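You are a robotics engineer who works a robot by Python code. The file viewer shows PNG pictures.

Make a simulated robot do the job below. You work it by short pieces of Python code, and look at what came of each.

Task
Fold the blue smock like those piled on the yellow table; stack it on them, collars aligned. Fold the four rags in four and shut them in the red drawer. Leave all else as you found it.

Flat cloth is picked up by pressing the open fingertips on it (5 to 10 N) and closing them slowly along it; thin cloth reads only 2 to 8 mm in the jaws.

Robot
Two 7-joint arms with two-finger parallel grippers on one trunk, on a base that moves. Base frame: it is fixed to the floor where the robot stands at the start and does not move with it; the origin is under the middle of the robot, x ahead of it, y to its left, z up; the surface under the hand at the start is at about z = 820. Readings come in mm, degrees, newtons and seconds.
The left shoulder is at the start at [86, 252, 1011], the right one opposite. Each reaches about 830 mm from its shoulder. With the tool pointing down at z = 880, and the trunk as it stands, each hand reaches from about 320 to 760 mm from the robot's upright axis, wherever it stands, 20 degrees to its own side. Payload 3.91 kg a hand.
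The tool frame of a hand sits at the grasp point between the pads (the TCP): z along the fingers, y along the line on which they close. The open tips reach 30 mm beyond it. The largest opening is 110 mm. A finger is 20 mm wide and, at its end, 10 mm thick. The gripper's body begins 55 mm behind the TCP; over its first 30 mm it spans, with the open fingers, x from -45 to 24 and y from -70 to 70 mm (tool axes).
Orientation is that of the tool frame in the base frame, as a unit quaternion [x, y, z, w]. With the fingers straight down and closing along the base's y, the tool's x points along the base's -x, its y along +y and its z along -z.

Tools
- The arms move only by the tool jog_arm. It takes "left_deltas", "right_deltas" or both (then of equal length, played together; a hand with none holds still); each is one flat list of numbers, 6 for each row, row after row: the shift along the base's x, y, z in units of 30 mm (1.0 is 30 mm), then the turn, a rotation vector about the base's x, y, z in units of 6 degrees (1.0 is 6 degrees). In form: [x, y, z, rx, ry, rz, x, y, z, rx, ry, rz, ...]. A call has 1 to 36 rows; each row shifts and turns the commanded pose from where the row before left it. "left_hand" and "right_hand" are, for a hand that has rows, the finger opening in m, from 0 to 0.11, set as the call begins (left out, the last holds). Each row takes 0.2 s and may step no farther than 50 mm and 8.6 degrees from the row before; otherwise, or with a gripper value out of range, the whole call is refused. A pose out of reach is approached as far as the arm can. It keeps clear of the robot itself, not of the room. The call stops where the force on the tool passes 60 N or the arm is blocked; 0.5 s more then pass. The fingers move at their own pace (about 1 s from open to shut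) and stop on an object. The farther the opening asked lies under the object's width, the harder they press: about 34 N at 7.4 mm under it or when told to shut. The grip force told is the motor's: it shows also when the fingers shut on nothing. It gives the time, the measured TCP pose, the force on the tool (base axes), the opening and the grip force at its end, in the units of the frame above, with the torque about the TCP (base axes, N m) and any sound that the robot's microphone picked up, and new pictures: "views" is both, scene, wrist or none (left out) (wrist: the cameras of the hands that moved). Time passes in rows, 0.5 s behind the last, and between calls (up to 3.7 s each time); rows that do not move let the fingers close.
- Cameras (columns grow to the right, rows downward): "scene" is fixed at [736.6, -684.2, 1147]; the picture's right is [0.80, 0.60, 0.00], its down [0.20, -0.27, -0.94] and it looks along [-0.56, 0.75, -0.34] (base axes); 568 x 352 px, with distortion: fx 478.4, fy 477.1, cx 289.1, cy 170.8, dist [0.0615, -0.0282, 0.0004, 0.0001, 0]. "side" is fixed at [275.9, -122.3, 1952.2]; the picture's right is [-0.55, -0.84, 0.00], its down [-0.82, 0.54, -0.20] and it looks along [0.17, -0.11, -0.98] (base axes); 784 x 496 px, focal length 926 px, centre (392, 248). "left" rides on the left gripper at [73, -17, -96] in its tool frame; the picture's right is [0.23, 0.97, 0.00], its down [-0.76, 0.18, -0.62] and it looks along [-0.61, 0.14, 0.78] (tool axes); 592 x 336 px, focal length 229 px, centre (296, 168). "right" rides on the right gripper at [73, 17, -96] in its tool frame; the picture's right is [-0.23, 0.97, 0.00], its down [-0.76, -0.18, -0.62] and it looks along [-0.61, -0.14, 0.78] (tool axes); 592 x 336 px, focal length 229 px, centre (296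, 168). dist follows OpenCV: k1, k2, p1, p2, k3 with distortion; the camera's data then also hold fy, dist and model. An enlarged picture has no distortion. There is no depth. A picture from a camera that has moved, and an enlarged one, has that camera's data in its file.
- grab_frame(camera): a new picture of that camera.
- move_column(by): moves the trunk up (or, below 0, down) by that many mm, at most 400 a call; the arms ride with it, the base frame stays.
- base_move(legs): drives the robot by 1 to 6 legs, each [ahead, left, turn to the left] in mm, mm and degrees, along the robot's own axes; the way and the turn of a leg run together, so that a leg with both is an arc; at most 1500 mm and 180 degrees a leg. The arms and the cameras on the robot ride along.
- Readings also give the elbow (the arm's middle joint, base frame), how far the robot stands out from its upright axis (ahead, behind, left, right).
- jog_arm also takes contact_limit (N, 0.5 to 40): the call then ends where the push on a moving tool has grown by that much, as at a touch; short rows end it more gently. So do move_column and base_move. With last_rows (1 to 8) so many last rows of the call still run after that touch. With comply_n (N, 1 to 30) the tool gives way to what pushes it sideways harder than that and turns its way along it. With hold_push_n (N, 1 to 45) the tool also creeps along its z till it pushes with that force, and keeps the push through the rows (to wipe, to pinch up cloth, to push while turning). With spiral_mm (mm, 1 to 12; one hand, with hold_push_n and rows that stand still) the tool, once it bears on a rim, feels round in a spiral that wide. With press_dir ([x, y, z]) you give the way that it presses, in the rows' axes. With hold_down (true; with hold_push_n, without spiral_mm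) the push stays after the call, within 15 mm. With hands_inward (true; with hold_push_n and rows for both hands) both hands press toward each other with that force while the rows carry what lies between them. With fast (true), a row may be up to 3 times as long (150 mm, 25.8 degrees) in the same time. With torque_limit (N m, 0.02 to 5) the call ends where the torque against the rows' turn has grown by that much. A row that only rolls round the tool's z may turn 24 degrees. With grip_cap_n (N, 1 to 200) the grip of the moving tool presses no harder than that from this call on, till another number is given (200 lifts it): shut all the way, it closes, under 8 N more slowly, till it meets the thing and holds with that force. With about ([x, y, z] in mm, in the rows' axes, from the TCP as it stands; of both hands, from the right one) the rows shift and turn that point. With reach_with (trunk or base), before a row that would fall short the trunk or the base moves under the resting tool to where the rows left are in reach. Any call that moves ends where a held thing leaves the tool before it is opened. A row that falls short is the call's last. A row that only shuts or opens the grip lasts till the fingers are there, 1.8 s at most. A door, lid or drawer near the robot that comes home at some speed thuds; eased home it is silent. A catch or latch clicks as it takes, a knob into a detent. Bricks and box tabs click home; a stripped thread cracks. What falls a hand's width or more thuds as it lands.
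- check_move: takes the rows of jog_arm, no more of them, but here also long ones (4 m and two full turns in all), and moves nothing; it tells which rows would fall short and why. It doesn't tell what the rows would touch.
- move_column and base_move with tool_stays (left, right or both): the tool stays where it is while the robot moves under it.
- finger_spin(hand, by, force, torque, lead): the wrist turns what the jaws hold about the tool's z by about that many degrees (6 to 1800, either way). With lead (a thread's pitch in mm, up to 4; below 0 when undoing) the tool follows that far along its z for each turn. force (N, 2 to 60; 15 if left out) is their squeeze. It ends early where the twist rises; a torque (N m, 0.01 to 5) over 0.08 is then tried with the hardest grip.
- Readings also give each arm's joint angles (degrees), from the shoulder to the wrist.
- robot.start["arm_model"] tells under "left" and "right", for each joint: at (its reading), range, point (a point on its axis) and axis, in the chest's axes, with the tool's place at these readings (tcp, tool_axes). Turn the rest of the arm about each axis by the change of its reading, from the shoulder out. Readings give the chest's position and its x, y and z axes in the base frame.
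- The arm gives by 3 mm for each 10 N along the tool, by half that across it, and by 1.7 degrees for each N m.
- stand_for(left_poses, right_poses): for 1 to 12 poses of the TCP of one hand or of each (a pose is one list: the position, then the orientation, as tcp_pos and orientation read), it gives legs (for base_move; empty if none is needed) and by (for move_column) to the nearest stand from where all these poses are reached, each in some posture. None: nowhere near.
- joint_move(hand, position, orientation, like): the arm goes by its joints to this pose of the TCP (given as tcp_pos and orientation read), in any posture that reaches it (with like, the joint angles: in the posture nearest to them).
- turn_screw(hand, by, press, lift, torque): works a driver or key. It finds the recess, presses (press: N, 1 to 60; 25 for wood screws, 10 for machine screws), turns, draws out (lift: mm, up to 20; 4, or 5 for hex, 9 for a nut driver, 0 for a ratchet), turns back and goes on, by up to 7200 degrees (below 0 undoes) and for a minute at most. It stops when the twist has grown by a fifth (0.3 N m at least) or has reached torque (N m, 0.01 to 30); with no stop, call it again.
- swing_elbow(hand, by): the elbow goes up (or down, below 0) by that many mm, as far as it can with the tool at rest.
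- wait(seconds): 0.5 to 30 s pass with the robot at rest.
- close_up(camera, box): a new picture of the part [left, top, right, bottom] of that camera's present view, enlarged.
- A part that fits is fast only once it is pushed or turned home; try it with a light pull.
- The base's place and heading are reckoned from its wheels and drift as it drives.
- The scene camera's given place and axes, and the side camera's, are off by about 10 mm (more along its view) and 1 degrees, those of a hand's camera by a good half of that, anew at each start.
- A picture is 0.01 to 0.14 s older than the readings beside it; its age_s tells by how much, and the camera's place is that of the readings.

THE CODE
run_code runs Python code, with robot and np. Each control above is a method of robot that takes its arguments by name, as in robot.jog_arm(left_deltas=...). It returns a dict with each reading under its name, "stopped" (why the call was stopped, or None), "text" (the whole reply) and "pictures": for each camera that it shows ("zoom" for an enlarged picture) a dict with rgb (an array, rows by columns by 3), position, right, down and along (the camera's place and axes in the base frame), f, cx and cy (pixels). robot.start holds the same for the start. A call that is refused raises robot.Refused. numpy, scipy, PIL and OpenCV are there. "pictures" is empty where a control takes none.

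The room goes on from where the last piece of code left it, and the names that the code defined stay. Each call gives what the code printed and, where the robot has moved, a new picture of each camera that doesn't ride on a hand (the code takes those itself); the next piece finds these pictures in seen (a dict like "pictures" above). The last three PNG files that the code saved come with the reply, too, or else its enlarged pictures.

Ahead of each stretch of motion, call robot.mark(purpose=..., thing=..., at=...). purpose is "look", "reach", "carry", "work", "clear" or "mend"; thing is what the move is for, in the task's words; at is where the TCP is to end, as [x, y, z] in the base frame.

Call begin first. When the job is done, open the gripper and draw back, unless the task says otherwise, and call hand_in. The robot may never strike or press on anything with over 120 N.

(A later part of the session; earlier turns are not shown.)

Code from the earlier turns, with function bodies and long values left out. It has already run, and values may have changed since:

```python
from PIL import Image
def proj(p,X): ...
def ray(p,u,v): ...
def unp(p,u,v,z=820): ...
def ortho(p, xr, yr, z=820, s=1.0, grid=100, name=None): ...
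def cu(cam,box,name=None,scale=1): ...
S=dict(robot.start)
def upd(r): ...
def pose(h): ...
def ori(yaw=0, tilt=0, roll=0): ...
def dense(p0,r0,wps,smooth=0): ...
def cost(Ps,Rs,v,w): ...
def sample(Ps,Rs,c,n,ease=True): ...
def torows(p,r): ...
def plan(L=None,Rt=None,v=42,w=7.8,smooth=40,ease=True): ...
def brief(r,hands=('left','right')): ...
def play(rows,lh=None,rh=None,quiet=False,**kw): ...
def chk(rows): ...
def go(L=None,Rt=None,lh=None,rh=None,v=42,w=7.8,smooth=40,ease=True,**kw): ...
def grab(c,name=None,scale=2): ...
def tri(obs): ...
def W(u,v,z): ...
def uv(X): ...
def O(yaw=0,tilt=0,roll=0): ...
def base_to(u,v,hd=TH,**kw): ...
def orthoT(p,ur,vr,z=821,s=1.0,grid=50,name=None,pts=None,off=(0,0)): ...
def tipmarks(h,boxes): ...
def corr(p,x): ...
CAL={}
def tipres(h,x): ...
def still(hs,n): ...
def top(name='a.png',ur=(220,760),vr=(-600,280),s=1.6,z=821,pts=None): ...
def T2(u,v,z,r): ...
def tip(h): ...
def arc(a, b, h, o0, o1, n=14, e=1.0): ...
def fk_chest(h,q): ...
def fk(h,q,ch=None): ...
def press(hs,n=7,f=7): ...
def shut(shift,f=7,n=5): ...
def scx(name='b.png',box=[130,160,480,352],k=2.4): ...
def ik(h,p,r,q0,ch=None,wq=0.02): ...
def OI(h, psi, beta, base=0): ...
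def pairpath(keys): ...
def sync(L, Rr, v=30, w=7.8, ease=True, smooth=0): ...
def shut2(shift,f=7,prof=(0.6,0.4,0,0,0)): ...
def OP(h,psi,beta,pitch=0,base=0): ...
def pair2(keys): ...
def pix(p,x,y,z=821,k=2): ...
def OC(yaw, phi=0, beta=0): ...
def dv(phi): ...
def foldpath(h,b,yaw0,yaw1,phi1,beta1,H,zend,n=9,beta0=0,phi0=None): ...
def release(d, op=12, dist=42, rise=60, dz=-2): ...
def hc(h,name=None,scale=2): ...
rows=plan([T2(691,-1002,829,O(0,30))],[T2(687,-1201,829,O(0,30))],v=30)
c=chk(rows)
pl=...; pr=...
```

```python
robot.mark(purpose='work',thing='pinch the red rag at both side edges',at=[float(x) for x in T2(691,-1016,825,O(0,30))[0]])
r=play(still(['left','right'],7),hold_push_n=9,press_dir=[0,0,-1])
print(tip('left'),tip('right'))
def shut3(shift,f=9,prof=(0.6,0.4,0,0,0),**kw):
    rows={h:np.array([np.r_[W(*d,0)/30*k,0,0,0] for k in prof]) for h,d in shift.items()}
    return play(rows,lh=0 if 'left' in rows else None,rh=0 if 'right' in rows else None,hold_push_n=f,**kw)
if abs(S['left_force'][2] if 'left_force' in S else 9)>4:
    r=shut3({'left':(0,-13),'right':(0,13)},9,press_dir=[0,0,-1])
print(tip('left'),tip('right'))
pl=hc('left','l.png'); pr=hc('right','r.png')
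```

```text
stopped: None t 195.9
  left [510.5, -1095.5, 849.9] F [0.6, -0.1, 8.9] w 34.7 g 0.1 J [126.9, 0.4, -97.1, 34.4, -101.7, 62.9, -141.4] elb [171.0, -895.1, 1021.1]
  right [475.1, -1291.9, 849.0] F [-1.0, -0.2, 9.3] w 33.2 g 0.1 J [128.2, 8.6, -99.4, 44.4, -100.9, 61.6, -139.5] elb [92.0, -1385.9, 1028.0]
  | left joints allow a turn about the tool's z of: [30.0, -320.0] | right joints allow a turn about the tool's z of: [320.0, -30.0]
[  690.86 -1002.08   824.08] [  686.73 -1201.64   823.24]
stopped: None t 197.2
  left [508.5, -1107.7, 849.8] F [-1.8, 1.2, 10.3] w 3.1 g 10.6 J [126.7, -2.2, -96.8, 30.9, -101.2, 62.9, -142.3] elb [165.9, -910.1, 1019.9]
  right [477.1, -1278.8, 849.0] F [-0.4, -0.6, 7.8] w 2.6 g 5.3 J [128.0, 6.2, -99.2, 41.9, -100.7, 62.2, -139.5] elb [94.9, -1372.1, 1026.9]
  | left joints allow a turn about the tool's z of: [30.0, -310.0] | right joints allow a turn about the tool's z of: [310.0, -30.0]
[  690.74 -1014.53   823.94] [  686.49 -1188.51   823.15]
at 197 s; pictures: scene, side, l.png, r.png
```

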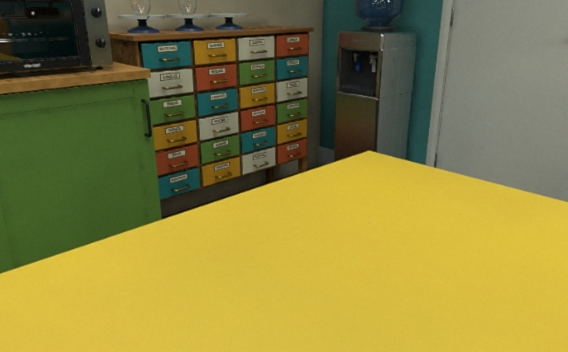

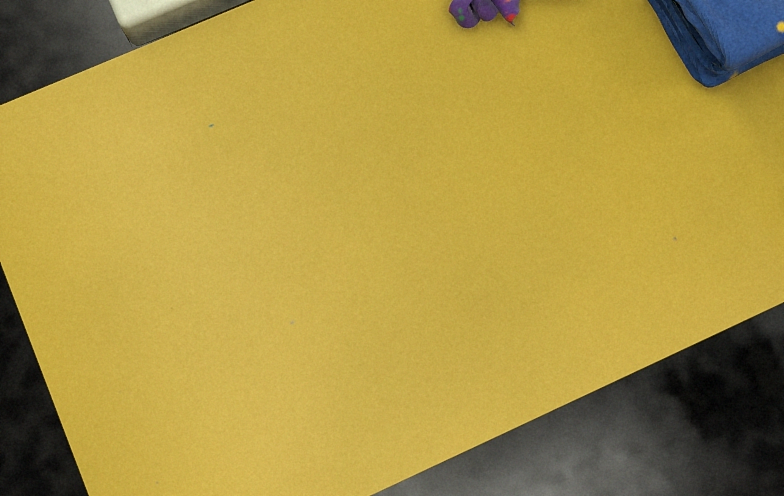

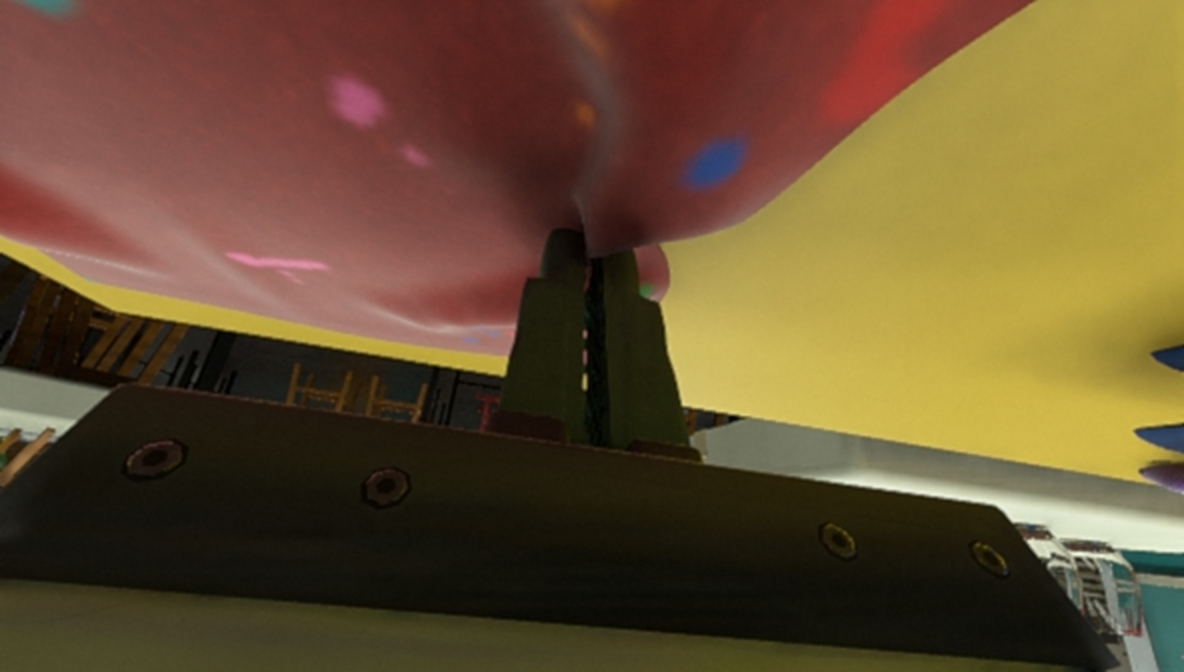

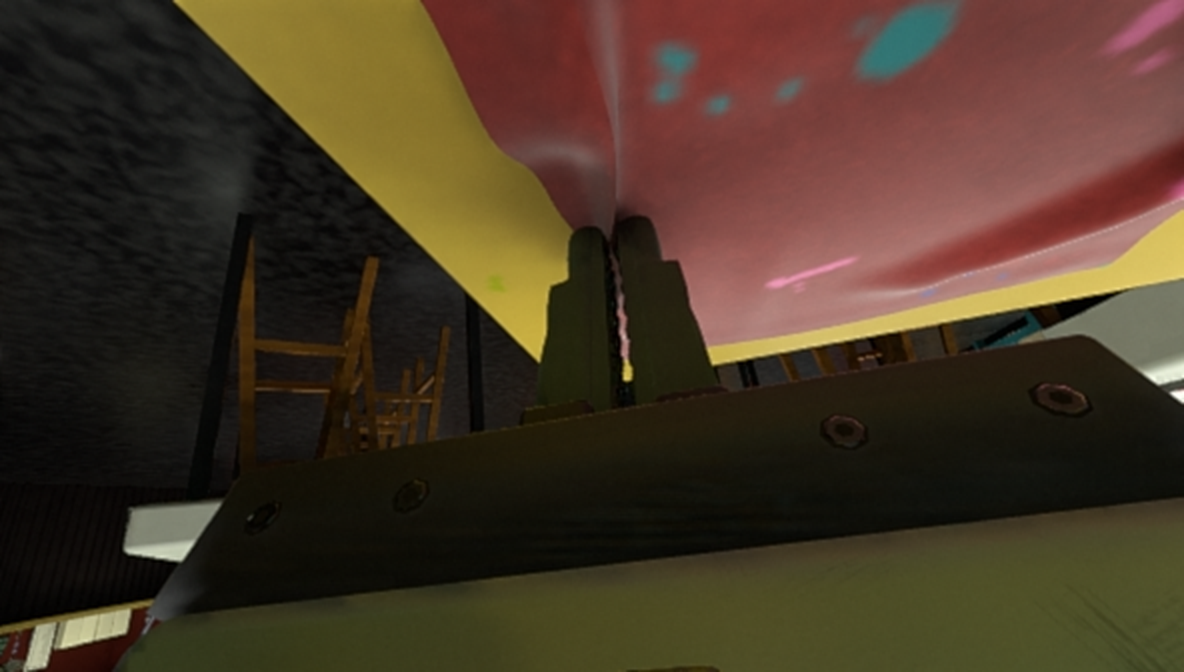

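```python
robot.mark(purpose='work',thing='fold the red rag in half by lifting its middle line',at=[float(x) for x in T2(440,-1014,1000,O(0,10))[0]])
def both(keys,vl=-1014.5,vr=-1188.5):
    return [T2(u,vl,z,O(0,t)) for u,z,t in keys],[T2(u-d,vr,z,O(0,t)) for (u,z,t),d in zip(keys,np.linspace(4,0,len(keys)))]
L,Rr=both([(690,845,30),(688,900,30),(680,960,30),(650,995,28),(560,1002,20),(440,1002,10)])
rows=sync(L,Rr,v=28); c=chk(rows)
if 'every row' in c['text']:
    play(rows)
    pl=hc('left','l.png'); pr=hc('right','r.png')
```

```text
every row is in reach
stopped: None t 200.7
  left [270.7, -1070.1, 1025.2] F [-0.1, -0.7, 0.4] w 2.5 g 7.2 J [146.1, 19.9, -84.8, 86.9, -79.5, 99.5, -111.7] elb [156.0, -777.9, 1134.0]
  right [243.5, -1241.4, 1024.4] F [0.0, 0.9, -0.4] w 2.5 g 4.4 J [148.5, 26.1, -88.3, 90.6, -77.1, 97.4, -114.5] elb [30.1, -1476.0, 1140.0]
  | left joints allow a turn about the tool's z of: [60.0, -290.0] | right joints allow a turn about the tool's z of: [290.0, -50.0]
at 203 s; pictures: scene, side, l.png, r.png
```

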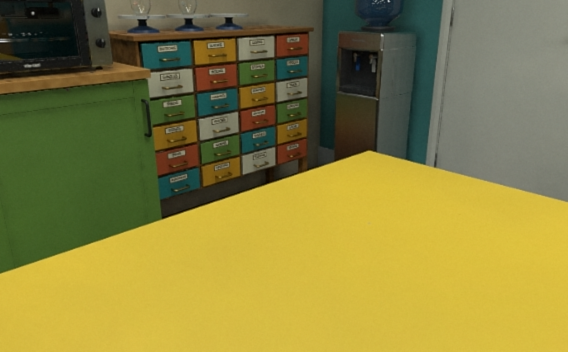

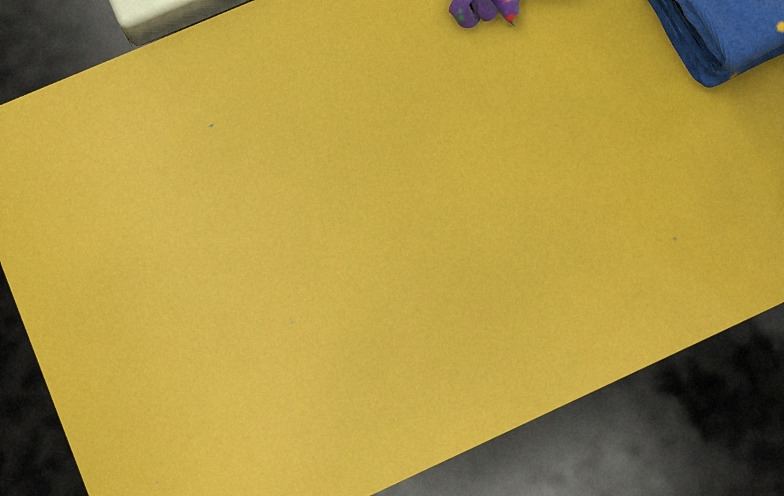

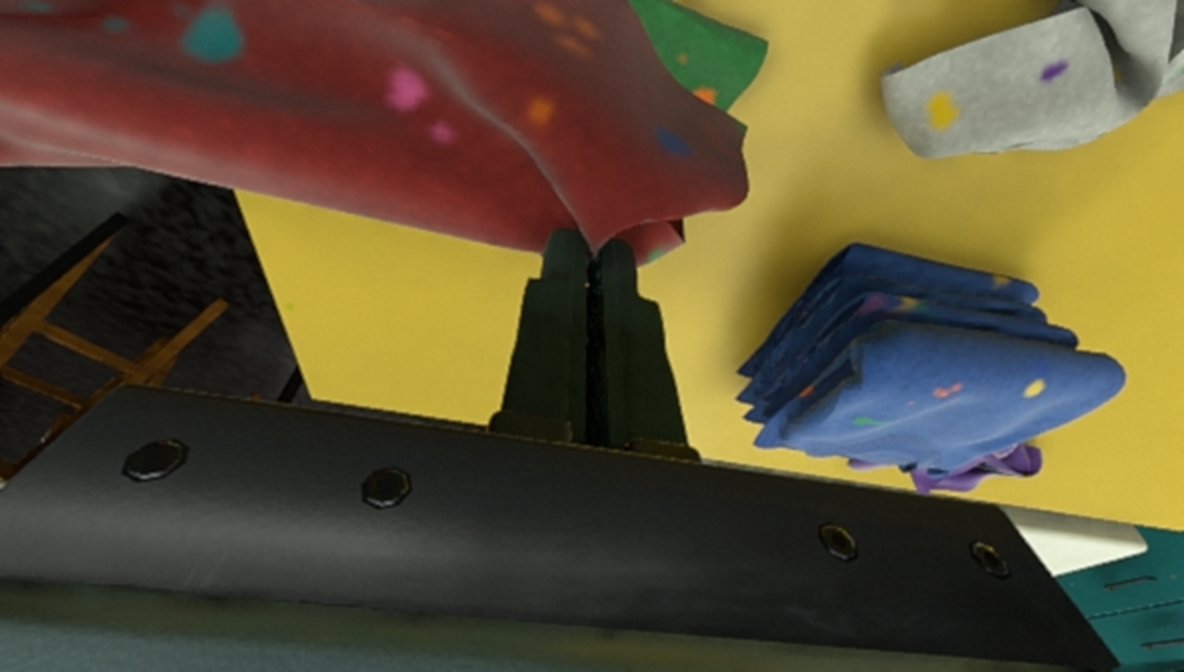

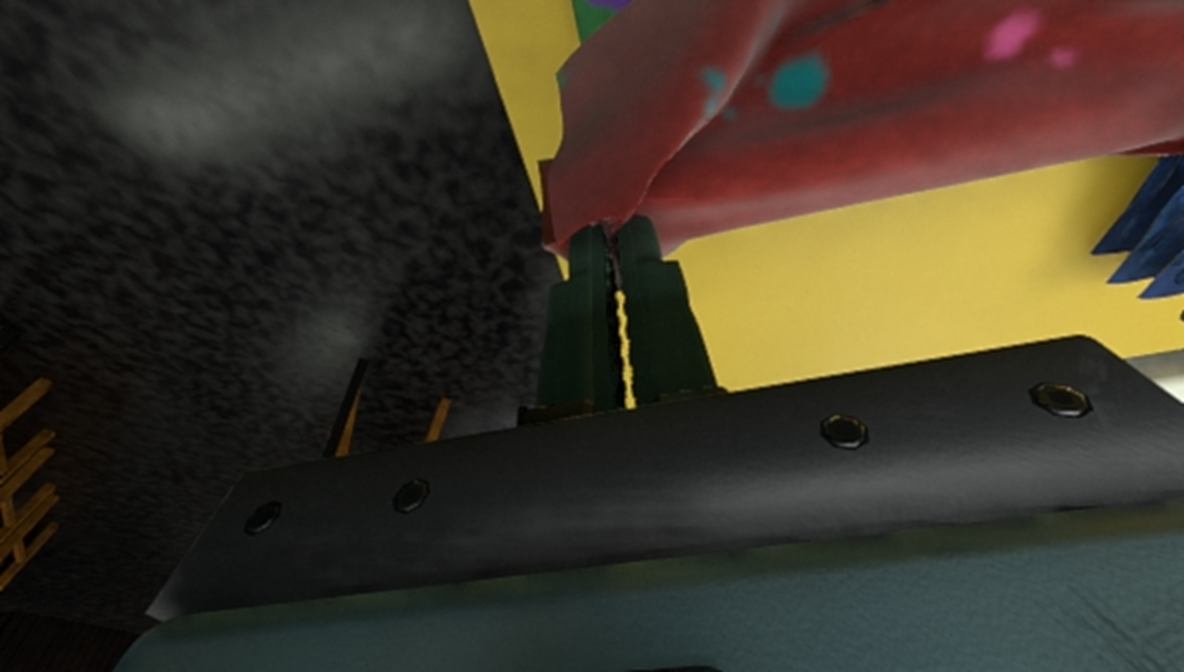

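```python
keys=[(330,1002,0,0),(230,995,-12,12),(178,965,-20,22),(172,925,-22,26),(200,900,-24,26),(255,872,-26,26),(315,845,-28,26),(358,831,-30,26)]
L=[T2(u,-1013.5+dv_,z,O(0,t)) for u,z,t,dv_ in keys]; Rr=[T2(u-2,-1189.5+dv_,z,O(0,t)) for u,z,t,dv_ in keys]
rows=sync(L,Rr,v=26); print(len(rows['left'])); c=chk(rows)
if 'every row' in c['text']:
    robot.mark(purpose='work',thing='lay the doubled red rag flat at the front of the table',at=[float(x) for x in L[-1][0]])
    play(rows)
    print(tip('left'),tip('right'))
    pl=hc('left','l.png'); pr=hc('right','r.png')
```

```text
21
every row is in reach
stopped: None t 207.3
  left [214.5, -1034.0, 857.0] F [-0.2, -0.7, 0.5] w 2.5 g 7.9 J [126.4, 22.0, -90.8, 83.2, -61.6, 103.9, -115.3] elb [177.1, -769.9, 1021.0]
  right [185.2, -1207.5, 856.7] F [2.0, 0.7, 0.6] w 2.5 g 4.8 J [130.0, 20.1, -96.2, 82.6, -58.1, 100.2, -116.4] elb [71.2, -1449.1, 1039.0]
  | left joints allow a turn about the tool's z of: [60.0, -310.0] | right joints allow a turn about the tool's z of: [310.0, -60.0]
[ 358.51 -987.7   831.08] [  356.82 -1163.66   830.72]
at 207 s; pictures: scene, side, l.png, r.png
```

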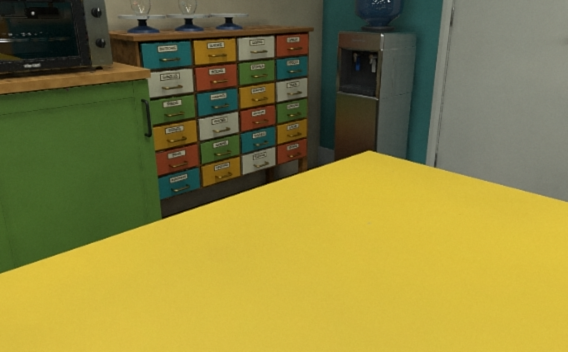

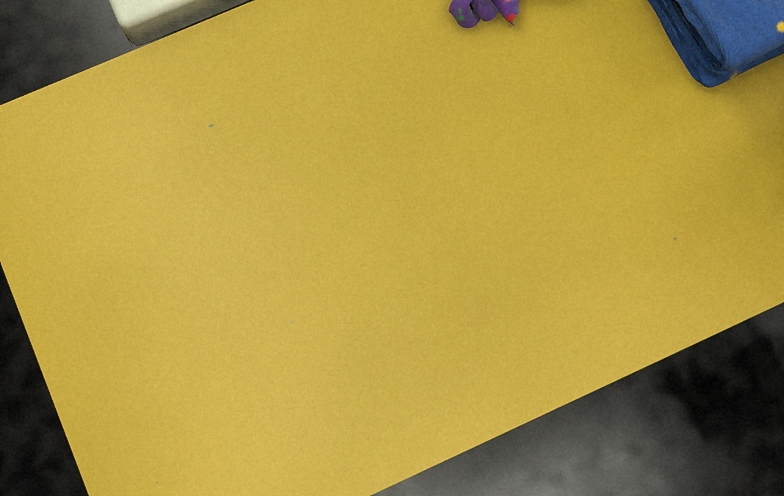

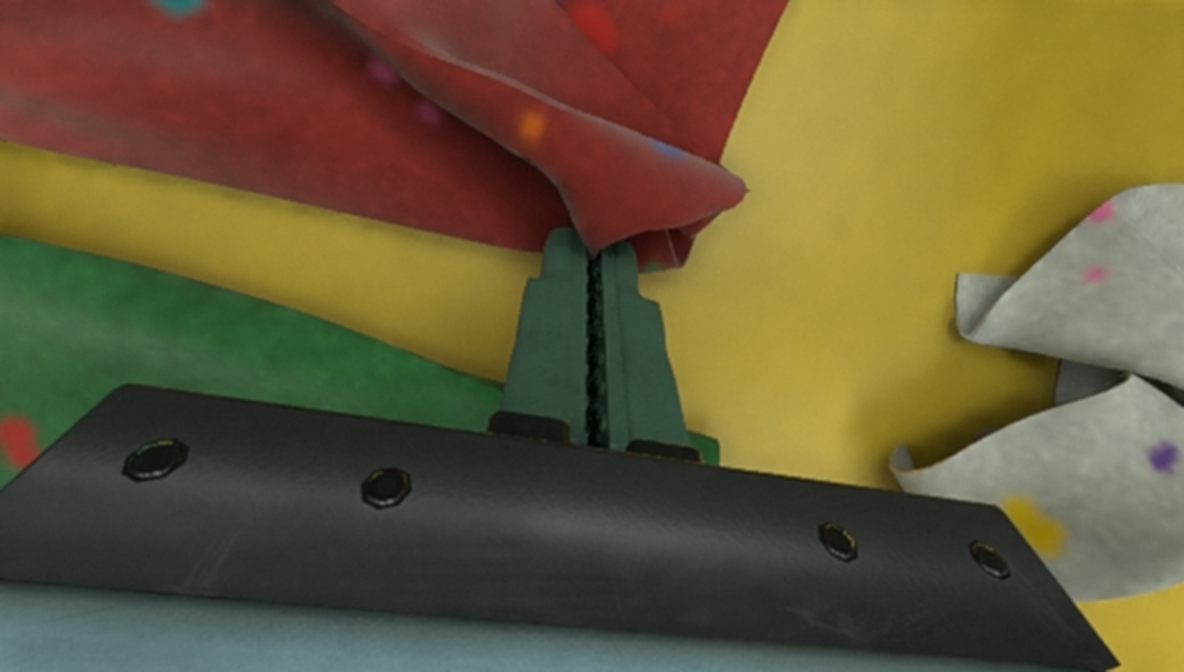

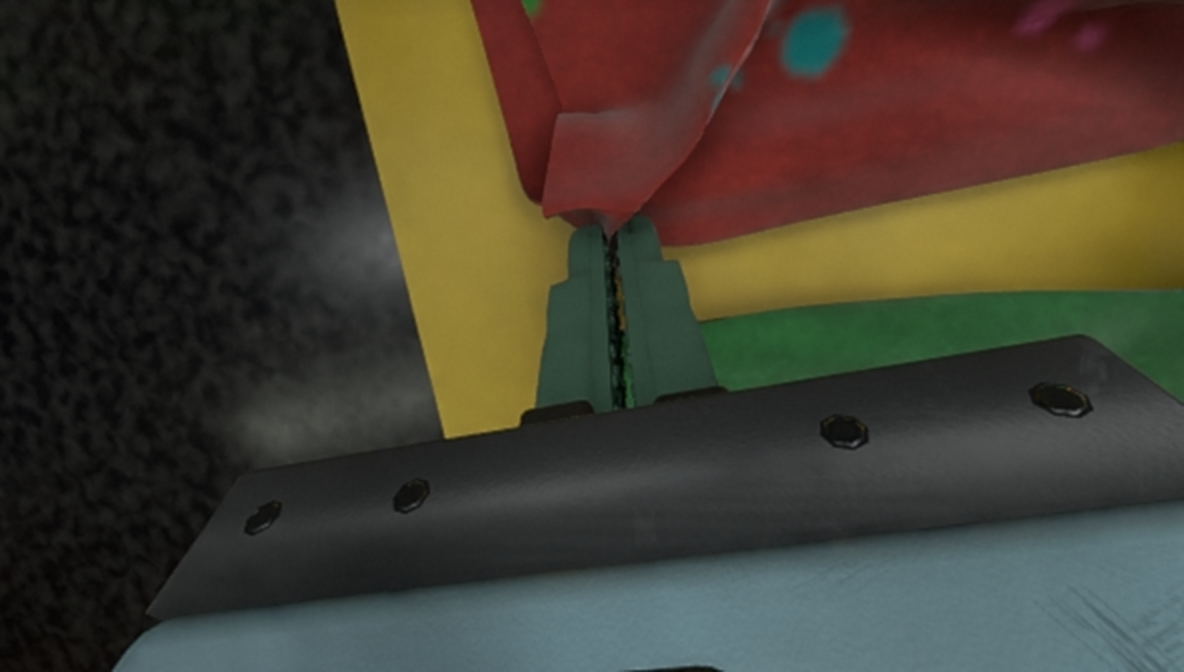

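```python
robot.mark(purpose='clear',thing='let go of the doubled red rag',at=[float(x) for x in T2(330,-960,960,O(0,-12))[0]])
L=[T2(358,-984,829,O(0,-30)),T2(358,-972,829,O(0,-30)),T2(360,-962,834,O(0,-30))]
Rr=[T2(356,-1167,829,O(0,-30)),T2(356,-1179,829,O(0,-30)),T2(358,-1189,834,O(0,-30))]
play(sync(L,Rr,v=7),lh=30,rh=30)
go([T2(364,-958,880,O(0,-26)),T2(335,-965,965,O(0,-14))],[T2(362,-1193,880,O(0,-26)),T2(335,-1185,965,O(0,-14))],v=32)
pl=hc('left','l.png'); pr=hc('right','r.png')
a=orthoT(pl,(150,600),(-1280,-860),s=1.6,z=823); b=orthoT(pr,(150,600),(-1280,-860),s=1.6,z=823)
im=Image.new('RGB',(a.width*2,a.height)); im.paste(a,(0,0)); im.paste(b,(a.width,0)); im.save('a.png')
```

```text
stopped: None t 209.0
  left [219.6, -1009.1, 859.7] F [0.2, -0.3, -0.1] w 29.5 g 0.0 J [126.5, 25.5, -90.4, 85.0, -62.2, 105.2, -117.1] elb [174.1, -749.9, 1022.0]
  right [182.5, -1232.0, 860.0] F [2.1, -0.1, 0.5] w 29.6 g 0.0 J [130.2, 23.7, -95.9, 84.5, -58.6, 101.5, -117.9] elb [61.9, -1468.0, 1039.0]
  | left joints allow a turn about the tool's z of: [60.0, -320.0] | right joints allow a turn about the tool's z of: [320.0, -60.0]
stopped: None t 210.7
  left [187.1, -1006.7, 993.7] F [0.7, -0.7, -0.3] w 29.5 g 0.0 J [144.7, 29.8, -87.3, 98.4, -57.7, 103.9, -106.5] elb [149.8, -721.9, 1117.1]
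  right [153.0, -1224.6, 994.2] F [1.3, 0.0, 0.0] w 29.5 g 0.0 J [145.5, 27.8, -88.4, 97.0, -56.8, 102.9, -106.5] elb [31.2, -1485.2, 1122.1]
  | left joints allow a turn about the tool's z of: [70.0, -290.0] | right joints allow a turn about the tool's z of: [290.0, -70.0]
at 211 s; pictures: scene, side, l.png, r.png, a.png
```

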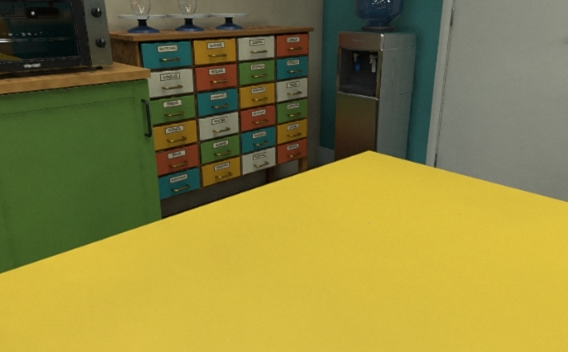

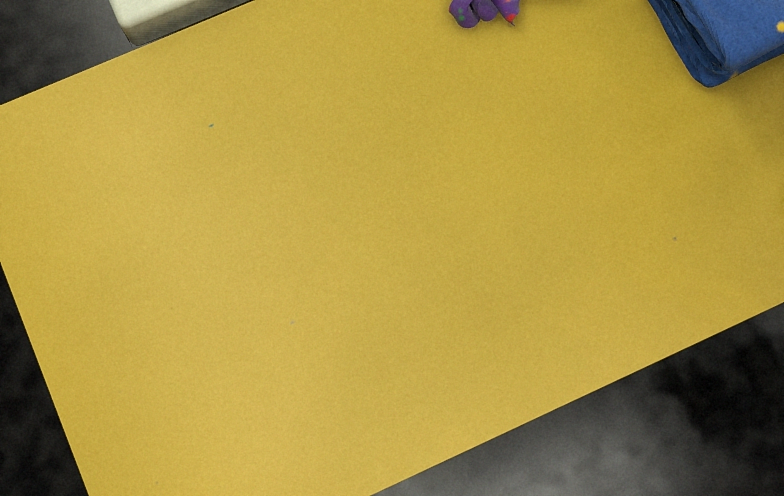

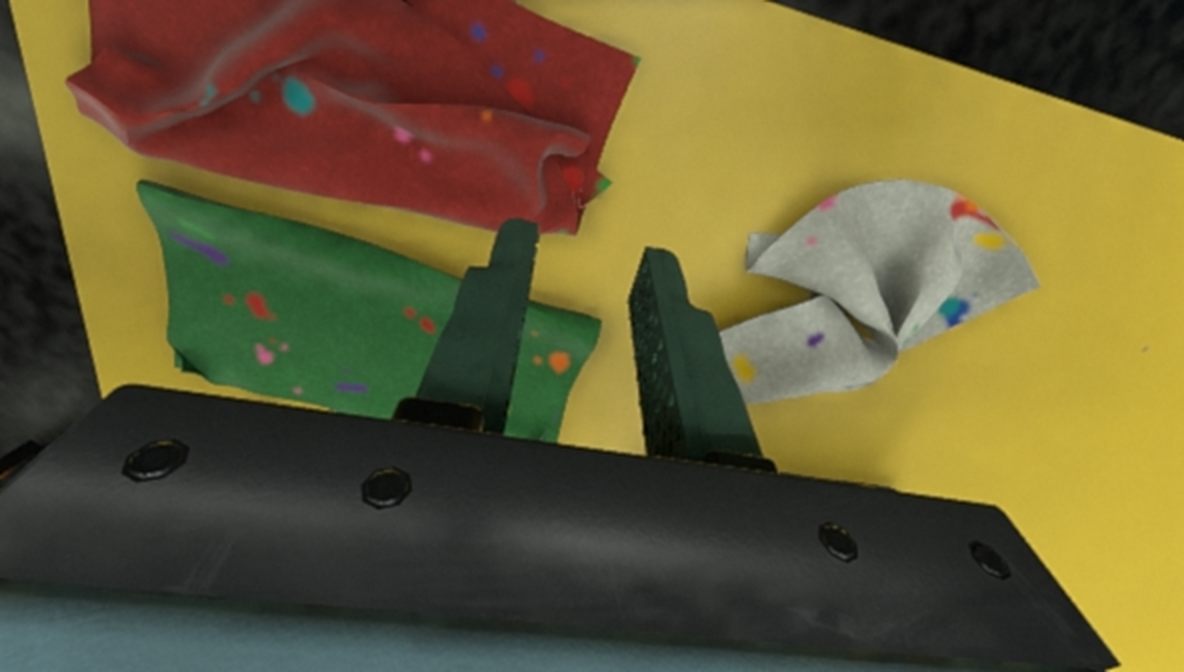

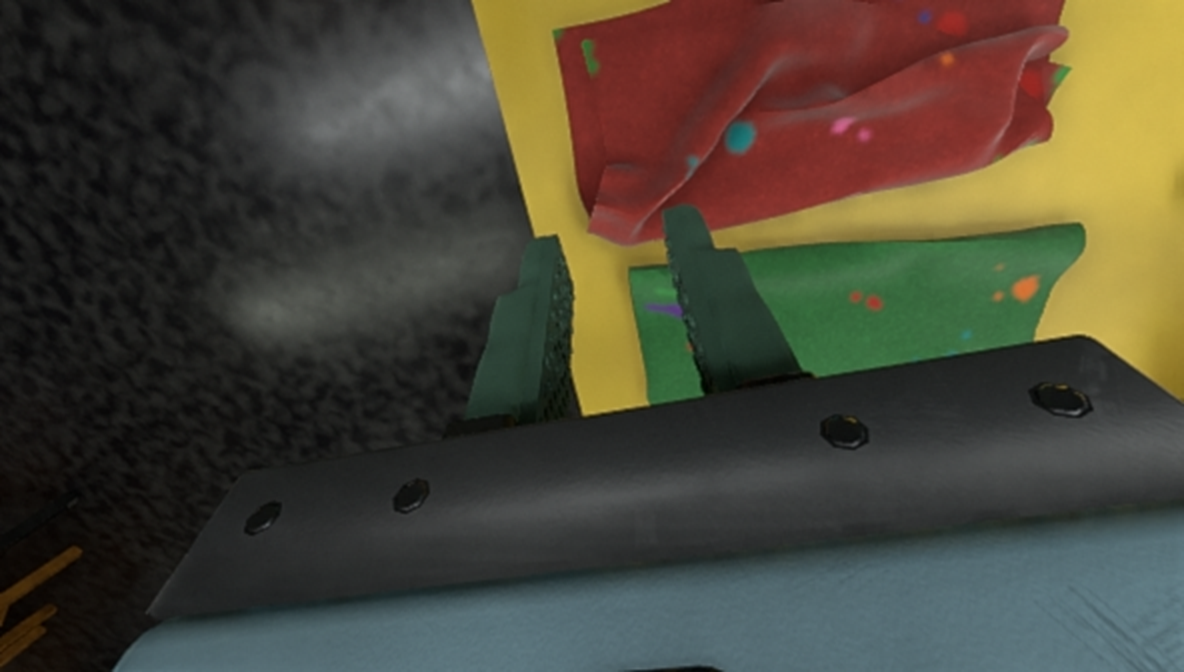

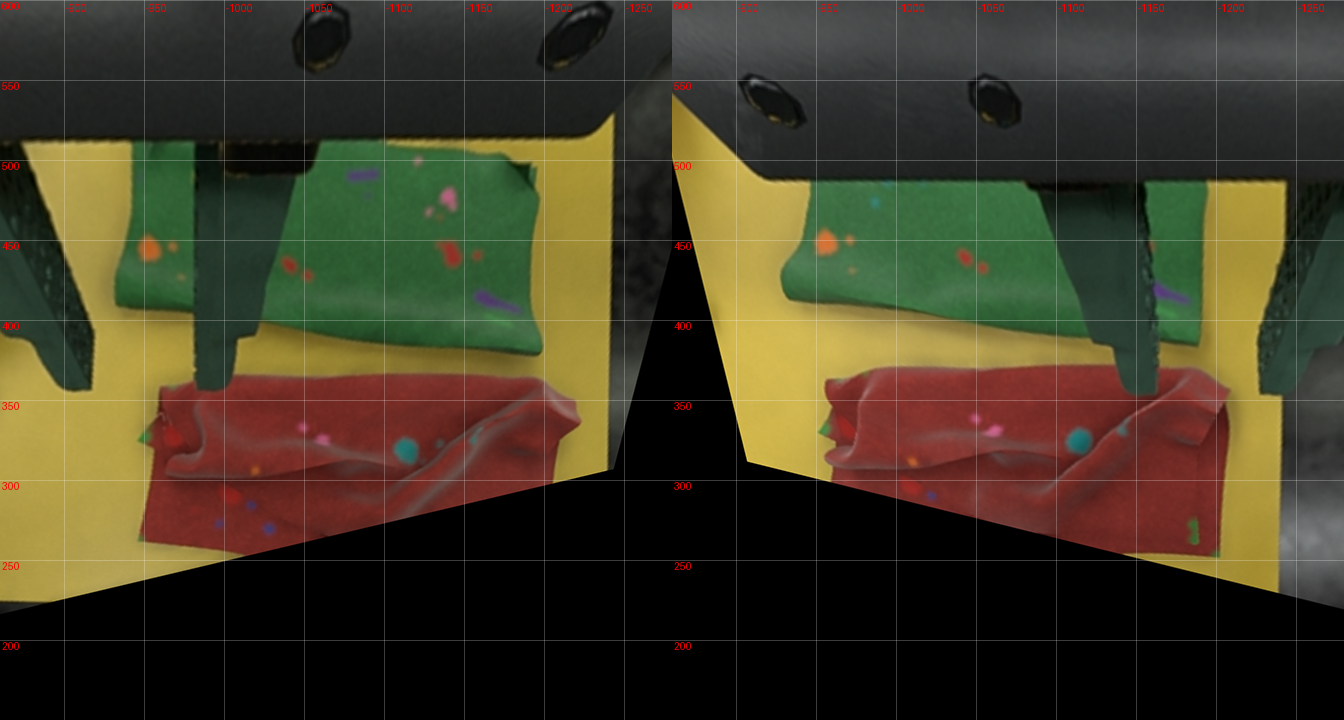

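```python
z1=cu('left',[180,0,330,125],'a.png',7); z2=cu('right',[400,0,550,110],'b.png',7); z3=cu('right',[265,0,420,130],'c.png',7)
```

```text
at 211 s; pictures: none, as the robot has not moved
```

```python
print(z1['rgb'].shape)
for z,n in((z1,'a.png'),(z2,'b.png'),(z3,'c.png')):
    im=Image.fromarray(z['rgb']); k=1000/im.width; im.resize((1000,int(im.height*k)),Image.LANCZOS).save(n)
```

```text
(336, 592, 3)
at 211 s; pictures: a.png, b.png, c.png
```

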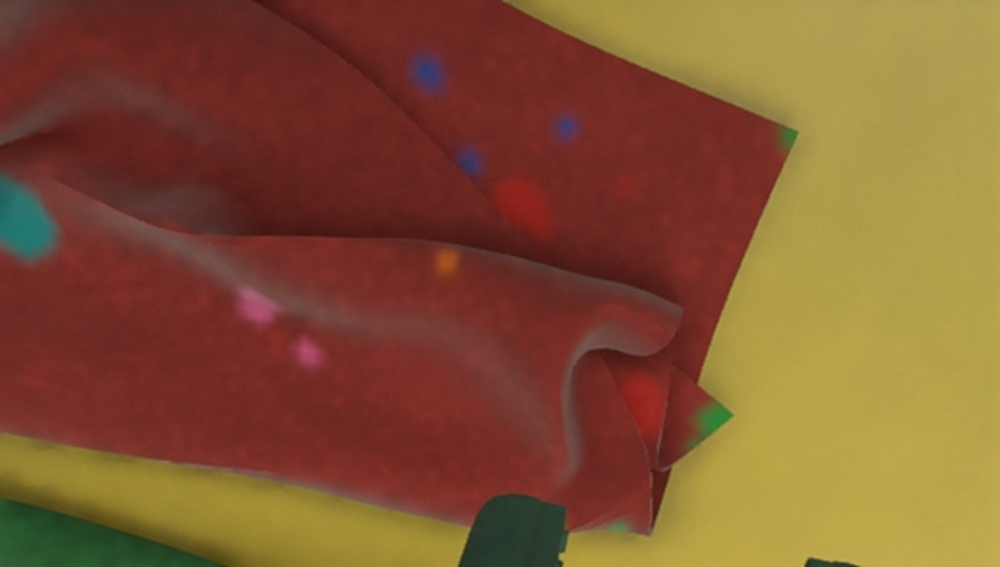

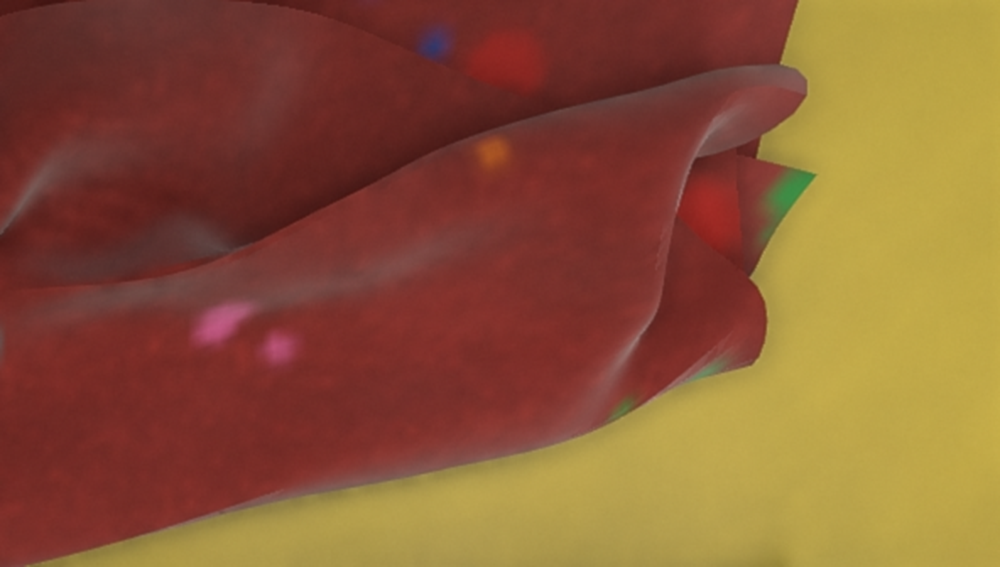

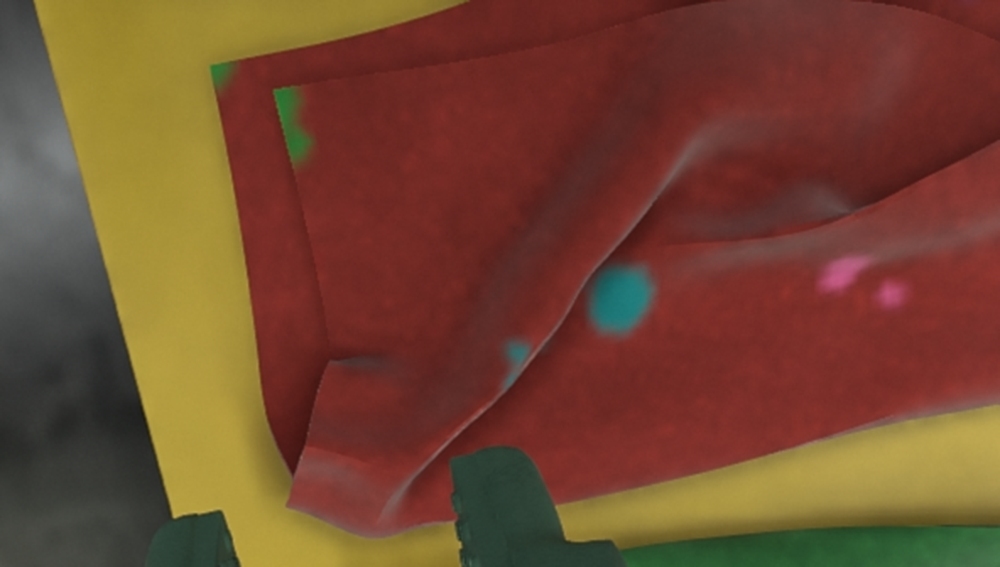

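```python
def zc(h,box,name=None,w=1000):
    z=robot.close_up(camera=h,box=box)['pictures']['zoom']
    p=pl if h=='left' else pr
    full=corr(grab(h),CAL[h]); raw=grab(h)
    M0=np.stack([raw['right'],raw['down'],raw['along']],1); M1=np.stack([full['right'],full['down'],full['along']],1)
    Rm=M1@np.linalg.inv(M0); q=dict(z)
    for k in('right','down','along'): q[k]=Rm@z[k]
    q['position']=full['position']
    if name:
        im=Image.fromarray(z['rgb']); im.resize((w,int(im.height*w/im.width)),Image.LANCZOS).save(name)
    return q
z1=zc('left',[180,0,330,125]); z2=zc('right',[400,0,550,110]); z3=zc('right',[265,0,420,130])
K=1000/592
print({k:v for k,v in z1.items() if k!='rgb'})
def t2(a,pa,b,pb,ka=K,kb=K):
    o1=a['position'];d1=ray(a,pa[0]/ka,pa[1]/ka);o2=b['position'];d2=ray(b,pb[0]/kb,pb[1]/kb)
    t=np.linalg.lstsq(np.stack([d1,-d2],1),o2-o1,rcond=None)[0]; A=o1+t[0]*d1;B=o2+t[1]*d2
    return uv((A+B)/2).round(1),round(float(np.linalg.norm(A-B)),1)
for n,a,b in(('tip',(732,416),(816,175)),('rollend',(682,310),(806,85)),('orange',(447,262),(492,152)),('pink',(309,352),(279,347)),('blue',(469,162),(434,44)),('base',(660,468),(750,277)),('fold end',(651,533),(755,362))):
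    print(n,t2(z1,a,z2,b),pix(z1,*a,z=822,k=K).round(1))
for n,a in(('bl',(797,131)),('edge1',(698,385)),('edge2',(668,470)),('tri1',(672,365)),('topedge',(480,185)),('topedge',(350,65))): print(n,pix(z1,*a,z=822,k=K).round(1))
for n,a in(('br',(211,66)),('tr',(274,90)),('e',(329,360)),('e',(265,410)),('topedge',(750,0))): print(n,pix(z3,*a,z=822,k=K).round(1))
```

```text
{'position': array([  141.94, -1013.33,  1096.07]), 'right': array([-0.06,  1.  ,  0.05]), 'down': array([0.9 , 0.04, 0.43]), 'along': array([ 0.42,  0.08, -0.9 ]), 'f': 616.3, 'cx': 406.2, 'cy': 451.6, 'age_s': 0.027}
tip (array([ 328.2, -944.9,  815.7]), 4.8) [ 325.2 -945.6]
rollend (array([ 308.4, -964.2,  834.5]), 9.3) [ 304.  -963.3]
orange (array([  308.3, -1017.6,   835.1]), 5.3) [  305.9 -1019.5]
pink (array([  335.5, -1049.4,   822.1]), 5.5) [  332.7 -1049.3]
blue (array([  287.1, -1018.1,   816.1]), 5.9) [  284.5 -1017.3]
base (array([ 343.5, -960.8,  824. ]), 4.5) [ 341.5 -960.7]
fold end (array([ 359.7, -959.9,  827. ]), 4.7) [ 358.4 -959.5]
bl [ 261.7 -945.9]
edge1 [ 319.8 -955.7]
edge2 [ 341.6 -958.6]
tri1 [ 316.7 -963. ]
topedge [  288.5 -1014.2]
topedge [  271.9 -1044.9]
br [  251.7 -1202. ]
tr [  259.9 -1188.7]
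e [  321.8 -1189. ]
e [  330.2 -1208.5]
topedge [  268.7 -1079.9]
at 211 s; pictures: 334_zoom.png, 337_zoom.png, 340_zoom.png
```

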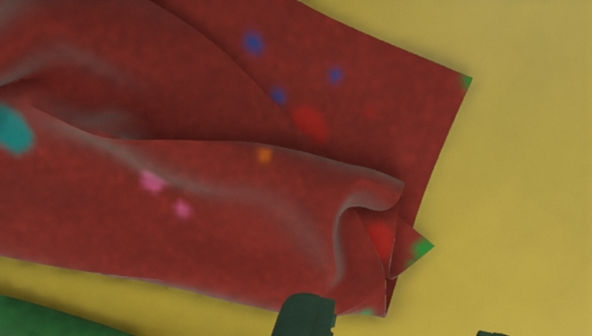

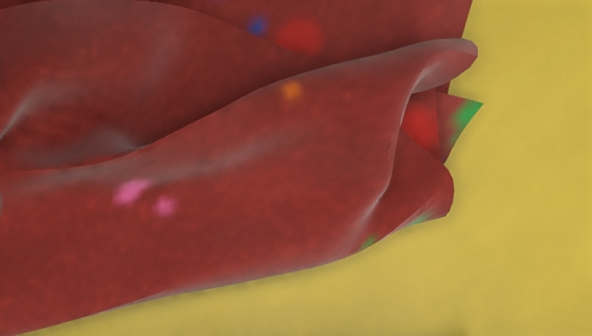

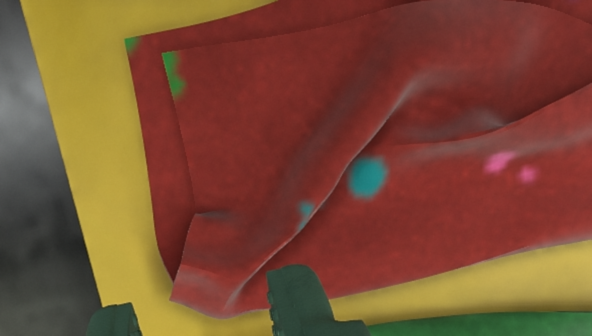

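```python
robot.mark(purpose='mend',thing='red rag, tucked corner',at=[float(x) for x in T2(326,-944,826,OI('left',82,-4))[0]])
rows=plan([T2(328,-945,900,OI('left',65,-3)),T2(326,-944,842,OI('left',82,-4))],None,v=30,w=8.2)
c=chk(rows)
play(rows,lh=0)
print(tip('left'))
pl=hc('left','l.png'); pr=hc('right','r.png')
a=orthoT(pl,(230,400),(-1050,-880),s=4,z=822,grid=20,pts=[tip('left')]); a.save('a.png')
```

```text
every row is in reach
stopped: None t 213.6
  left [174.2, -985.7, 871.6] F [-0.2, -0.4, -0.2] w 0.0 g 26.3 J [147.7, 34.0, -107.1, 119.0, -75.9, 81.9, -17.3] elb [141.2, -697.9, 1119.0]
  | left joints allow a turn about the tool's z of: [150.0, -190.0]
[ 326.27 -944.15  841.68]
at 214 s; pictures: scene, side, l.png, r.png, a.png
```

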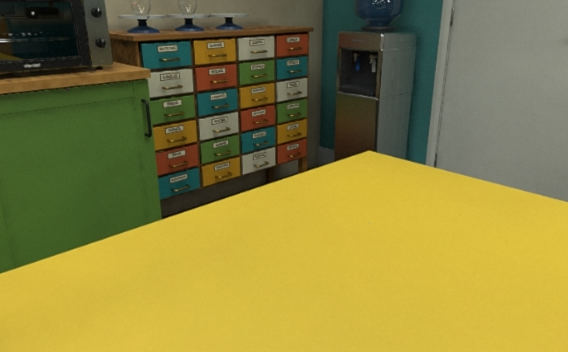

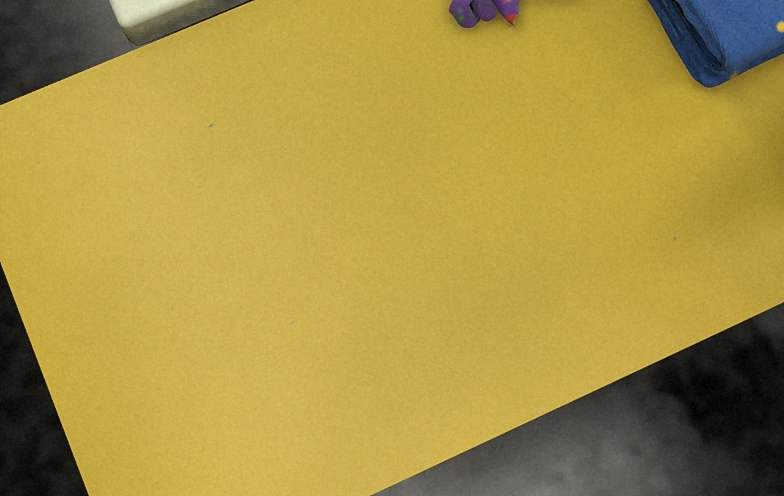

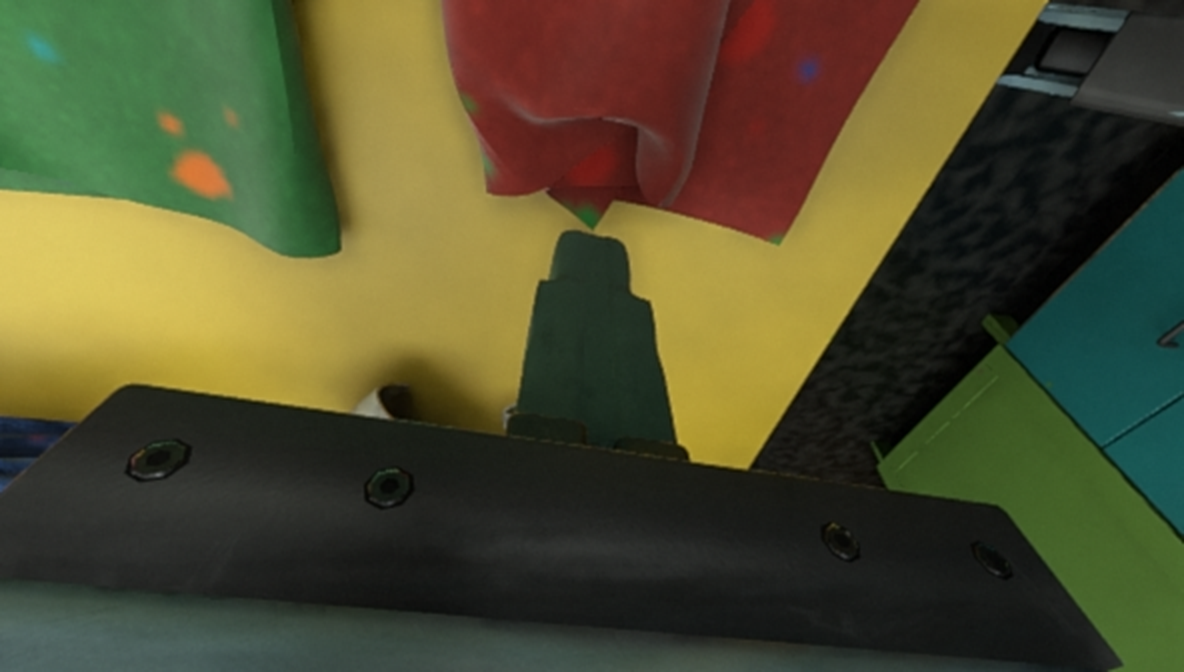

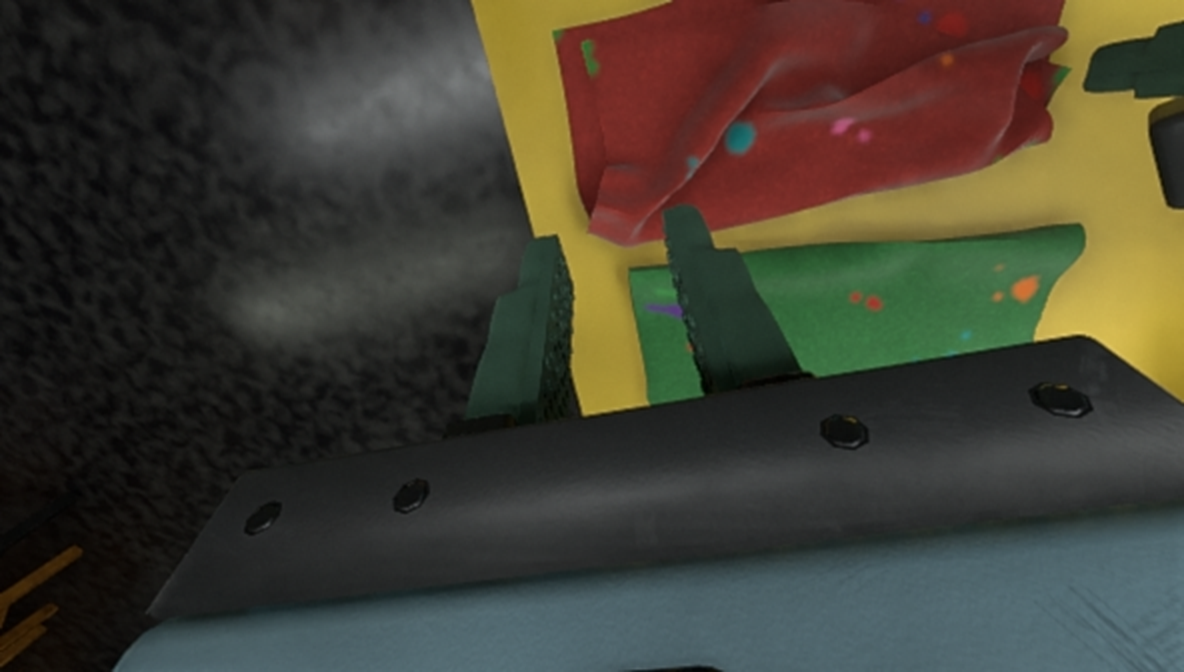

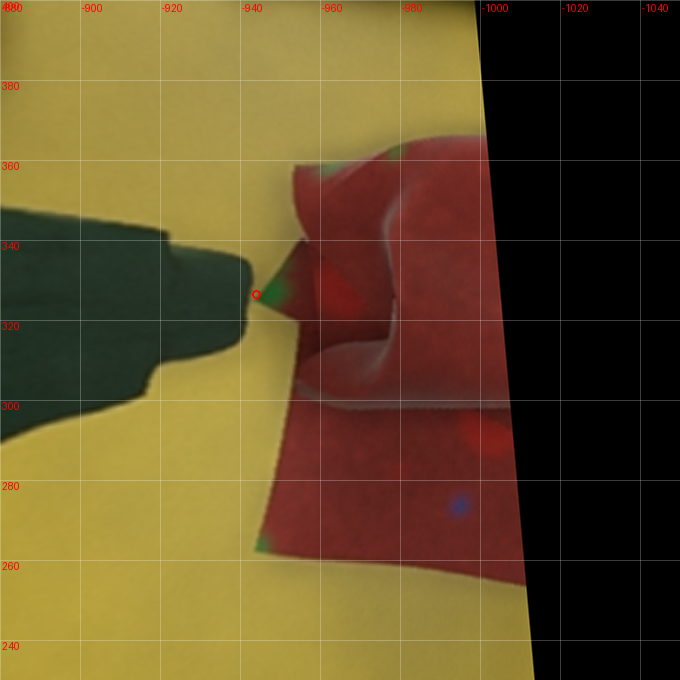

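```python
go([T2(325,-944,824,OI('left',82,-4))],v=12,quiet=True)
press(['left'],6,5)
z=tip('left')[2]; print(tip('left'))
rows=sync([T2(318,-930,z,OI('left',84,-4)),T2(300,-925,z,OI('left',88,-4)),T2(275,-928,z,OI('left',94,-4)),T2(260,-932,z,OI('left',98,-4))],None,v=10)
play(rows,hold_push_n=5)
print(tip('left'))
pl=hc('left','l.png'); pr=hc('right','r.png')
```

```text
stopped: None t 215.8
  left [172.9, -985.7, 850.9] F [-0.4, 0.7, 4.8] w 0.0 g 26.5 J [146.5, 33.6, -109.5, 119.7, -78.3, 79.3, -16.3] elb [144.0, -699.9, 1112.0]
  | left joints allow a turn about the tool's z of: [150.0, -190.0]
[ 324.99 -944.35  820.98]
stopped: None t 218.1
  left [111.4, -962.5, 851.2] F [1.6, -0.3, 5.1] w 0.0 g 26.9 J [148.6, 37.9, -109.2, 133.5, -79.3, 78.3, 9.2] elb [132.1, -676.9, 1117.2]
  | left joints allow a turn about the tool's z of: [180.0, -170.0]
[ 260.73 -931.23  821.27]
at 218 s; pictures: scene, side, l.png, r.png
```

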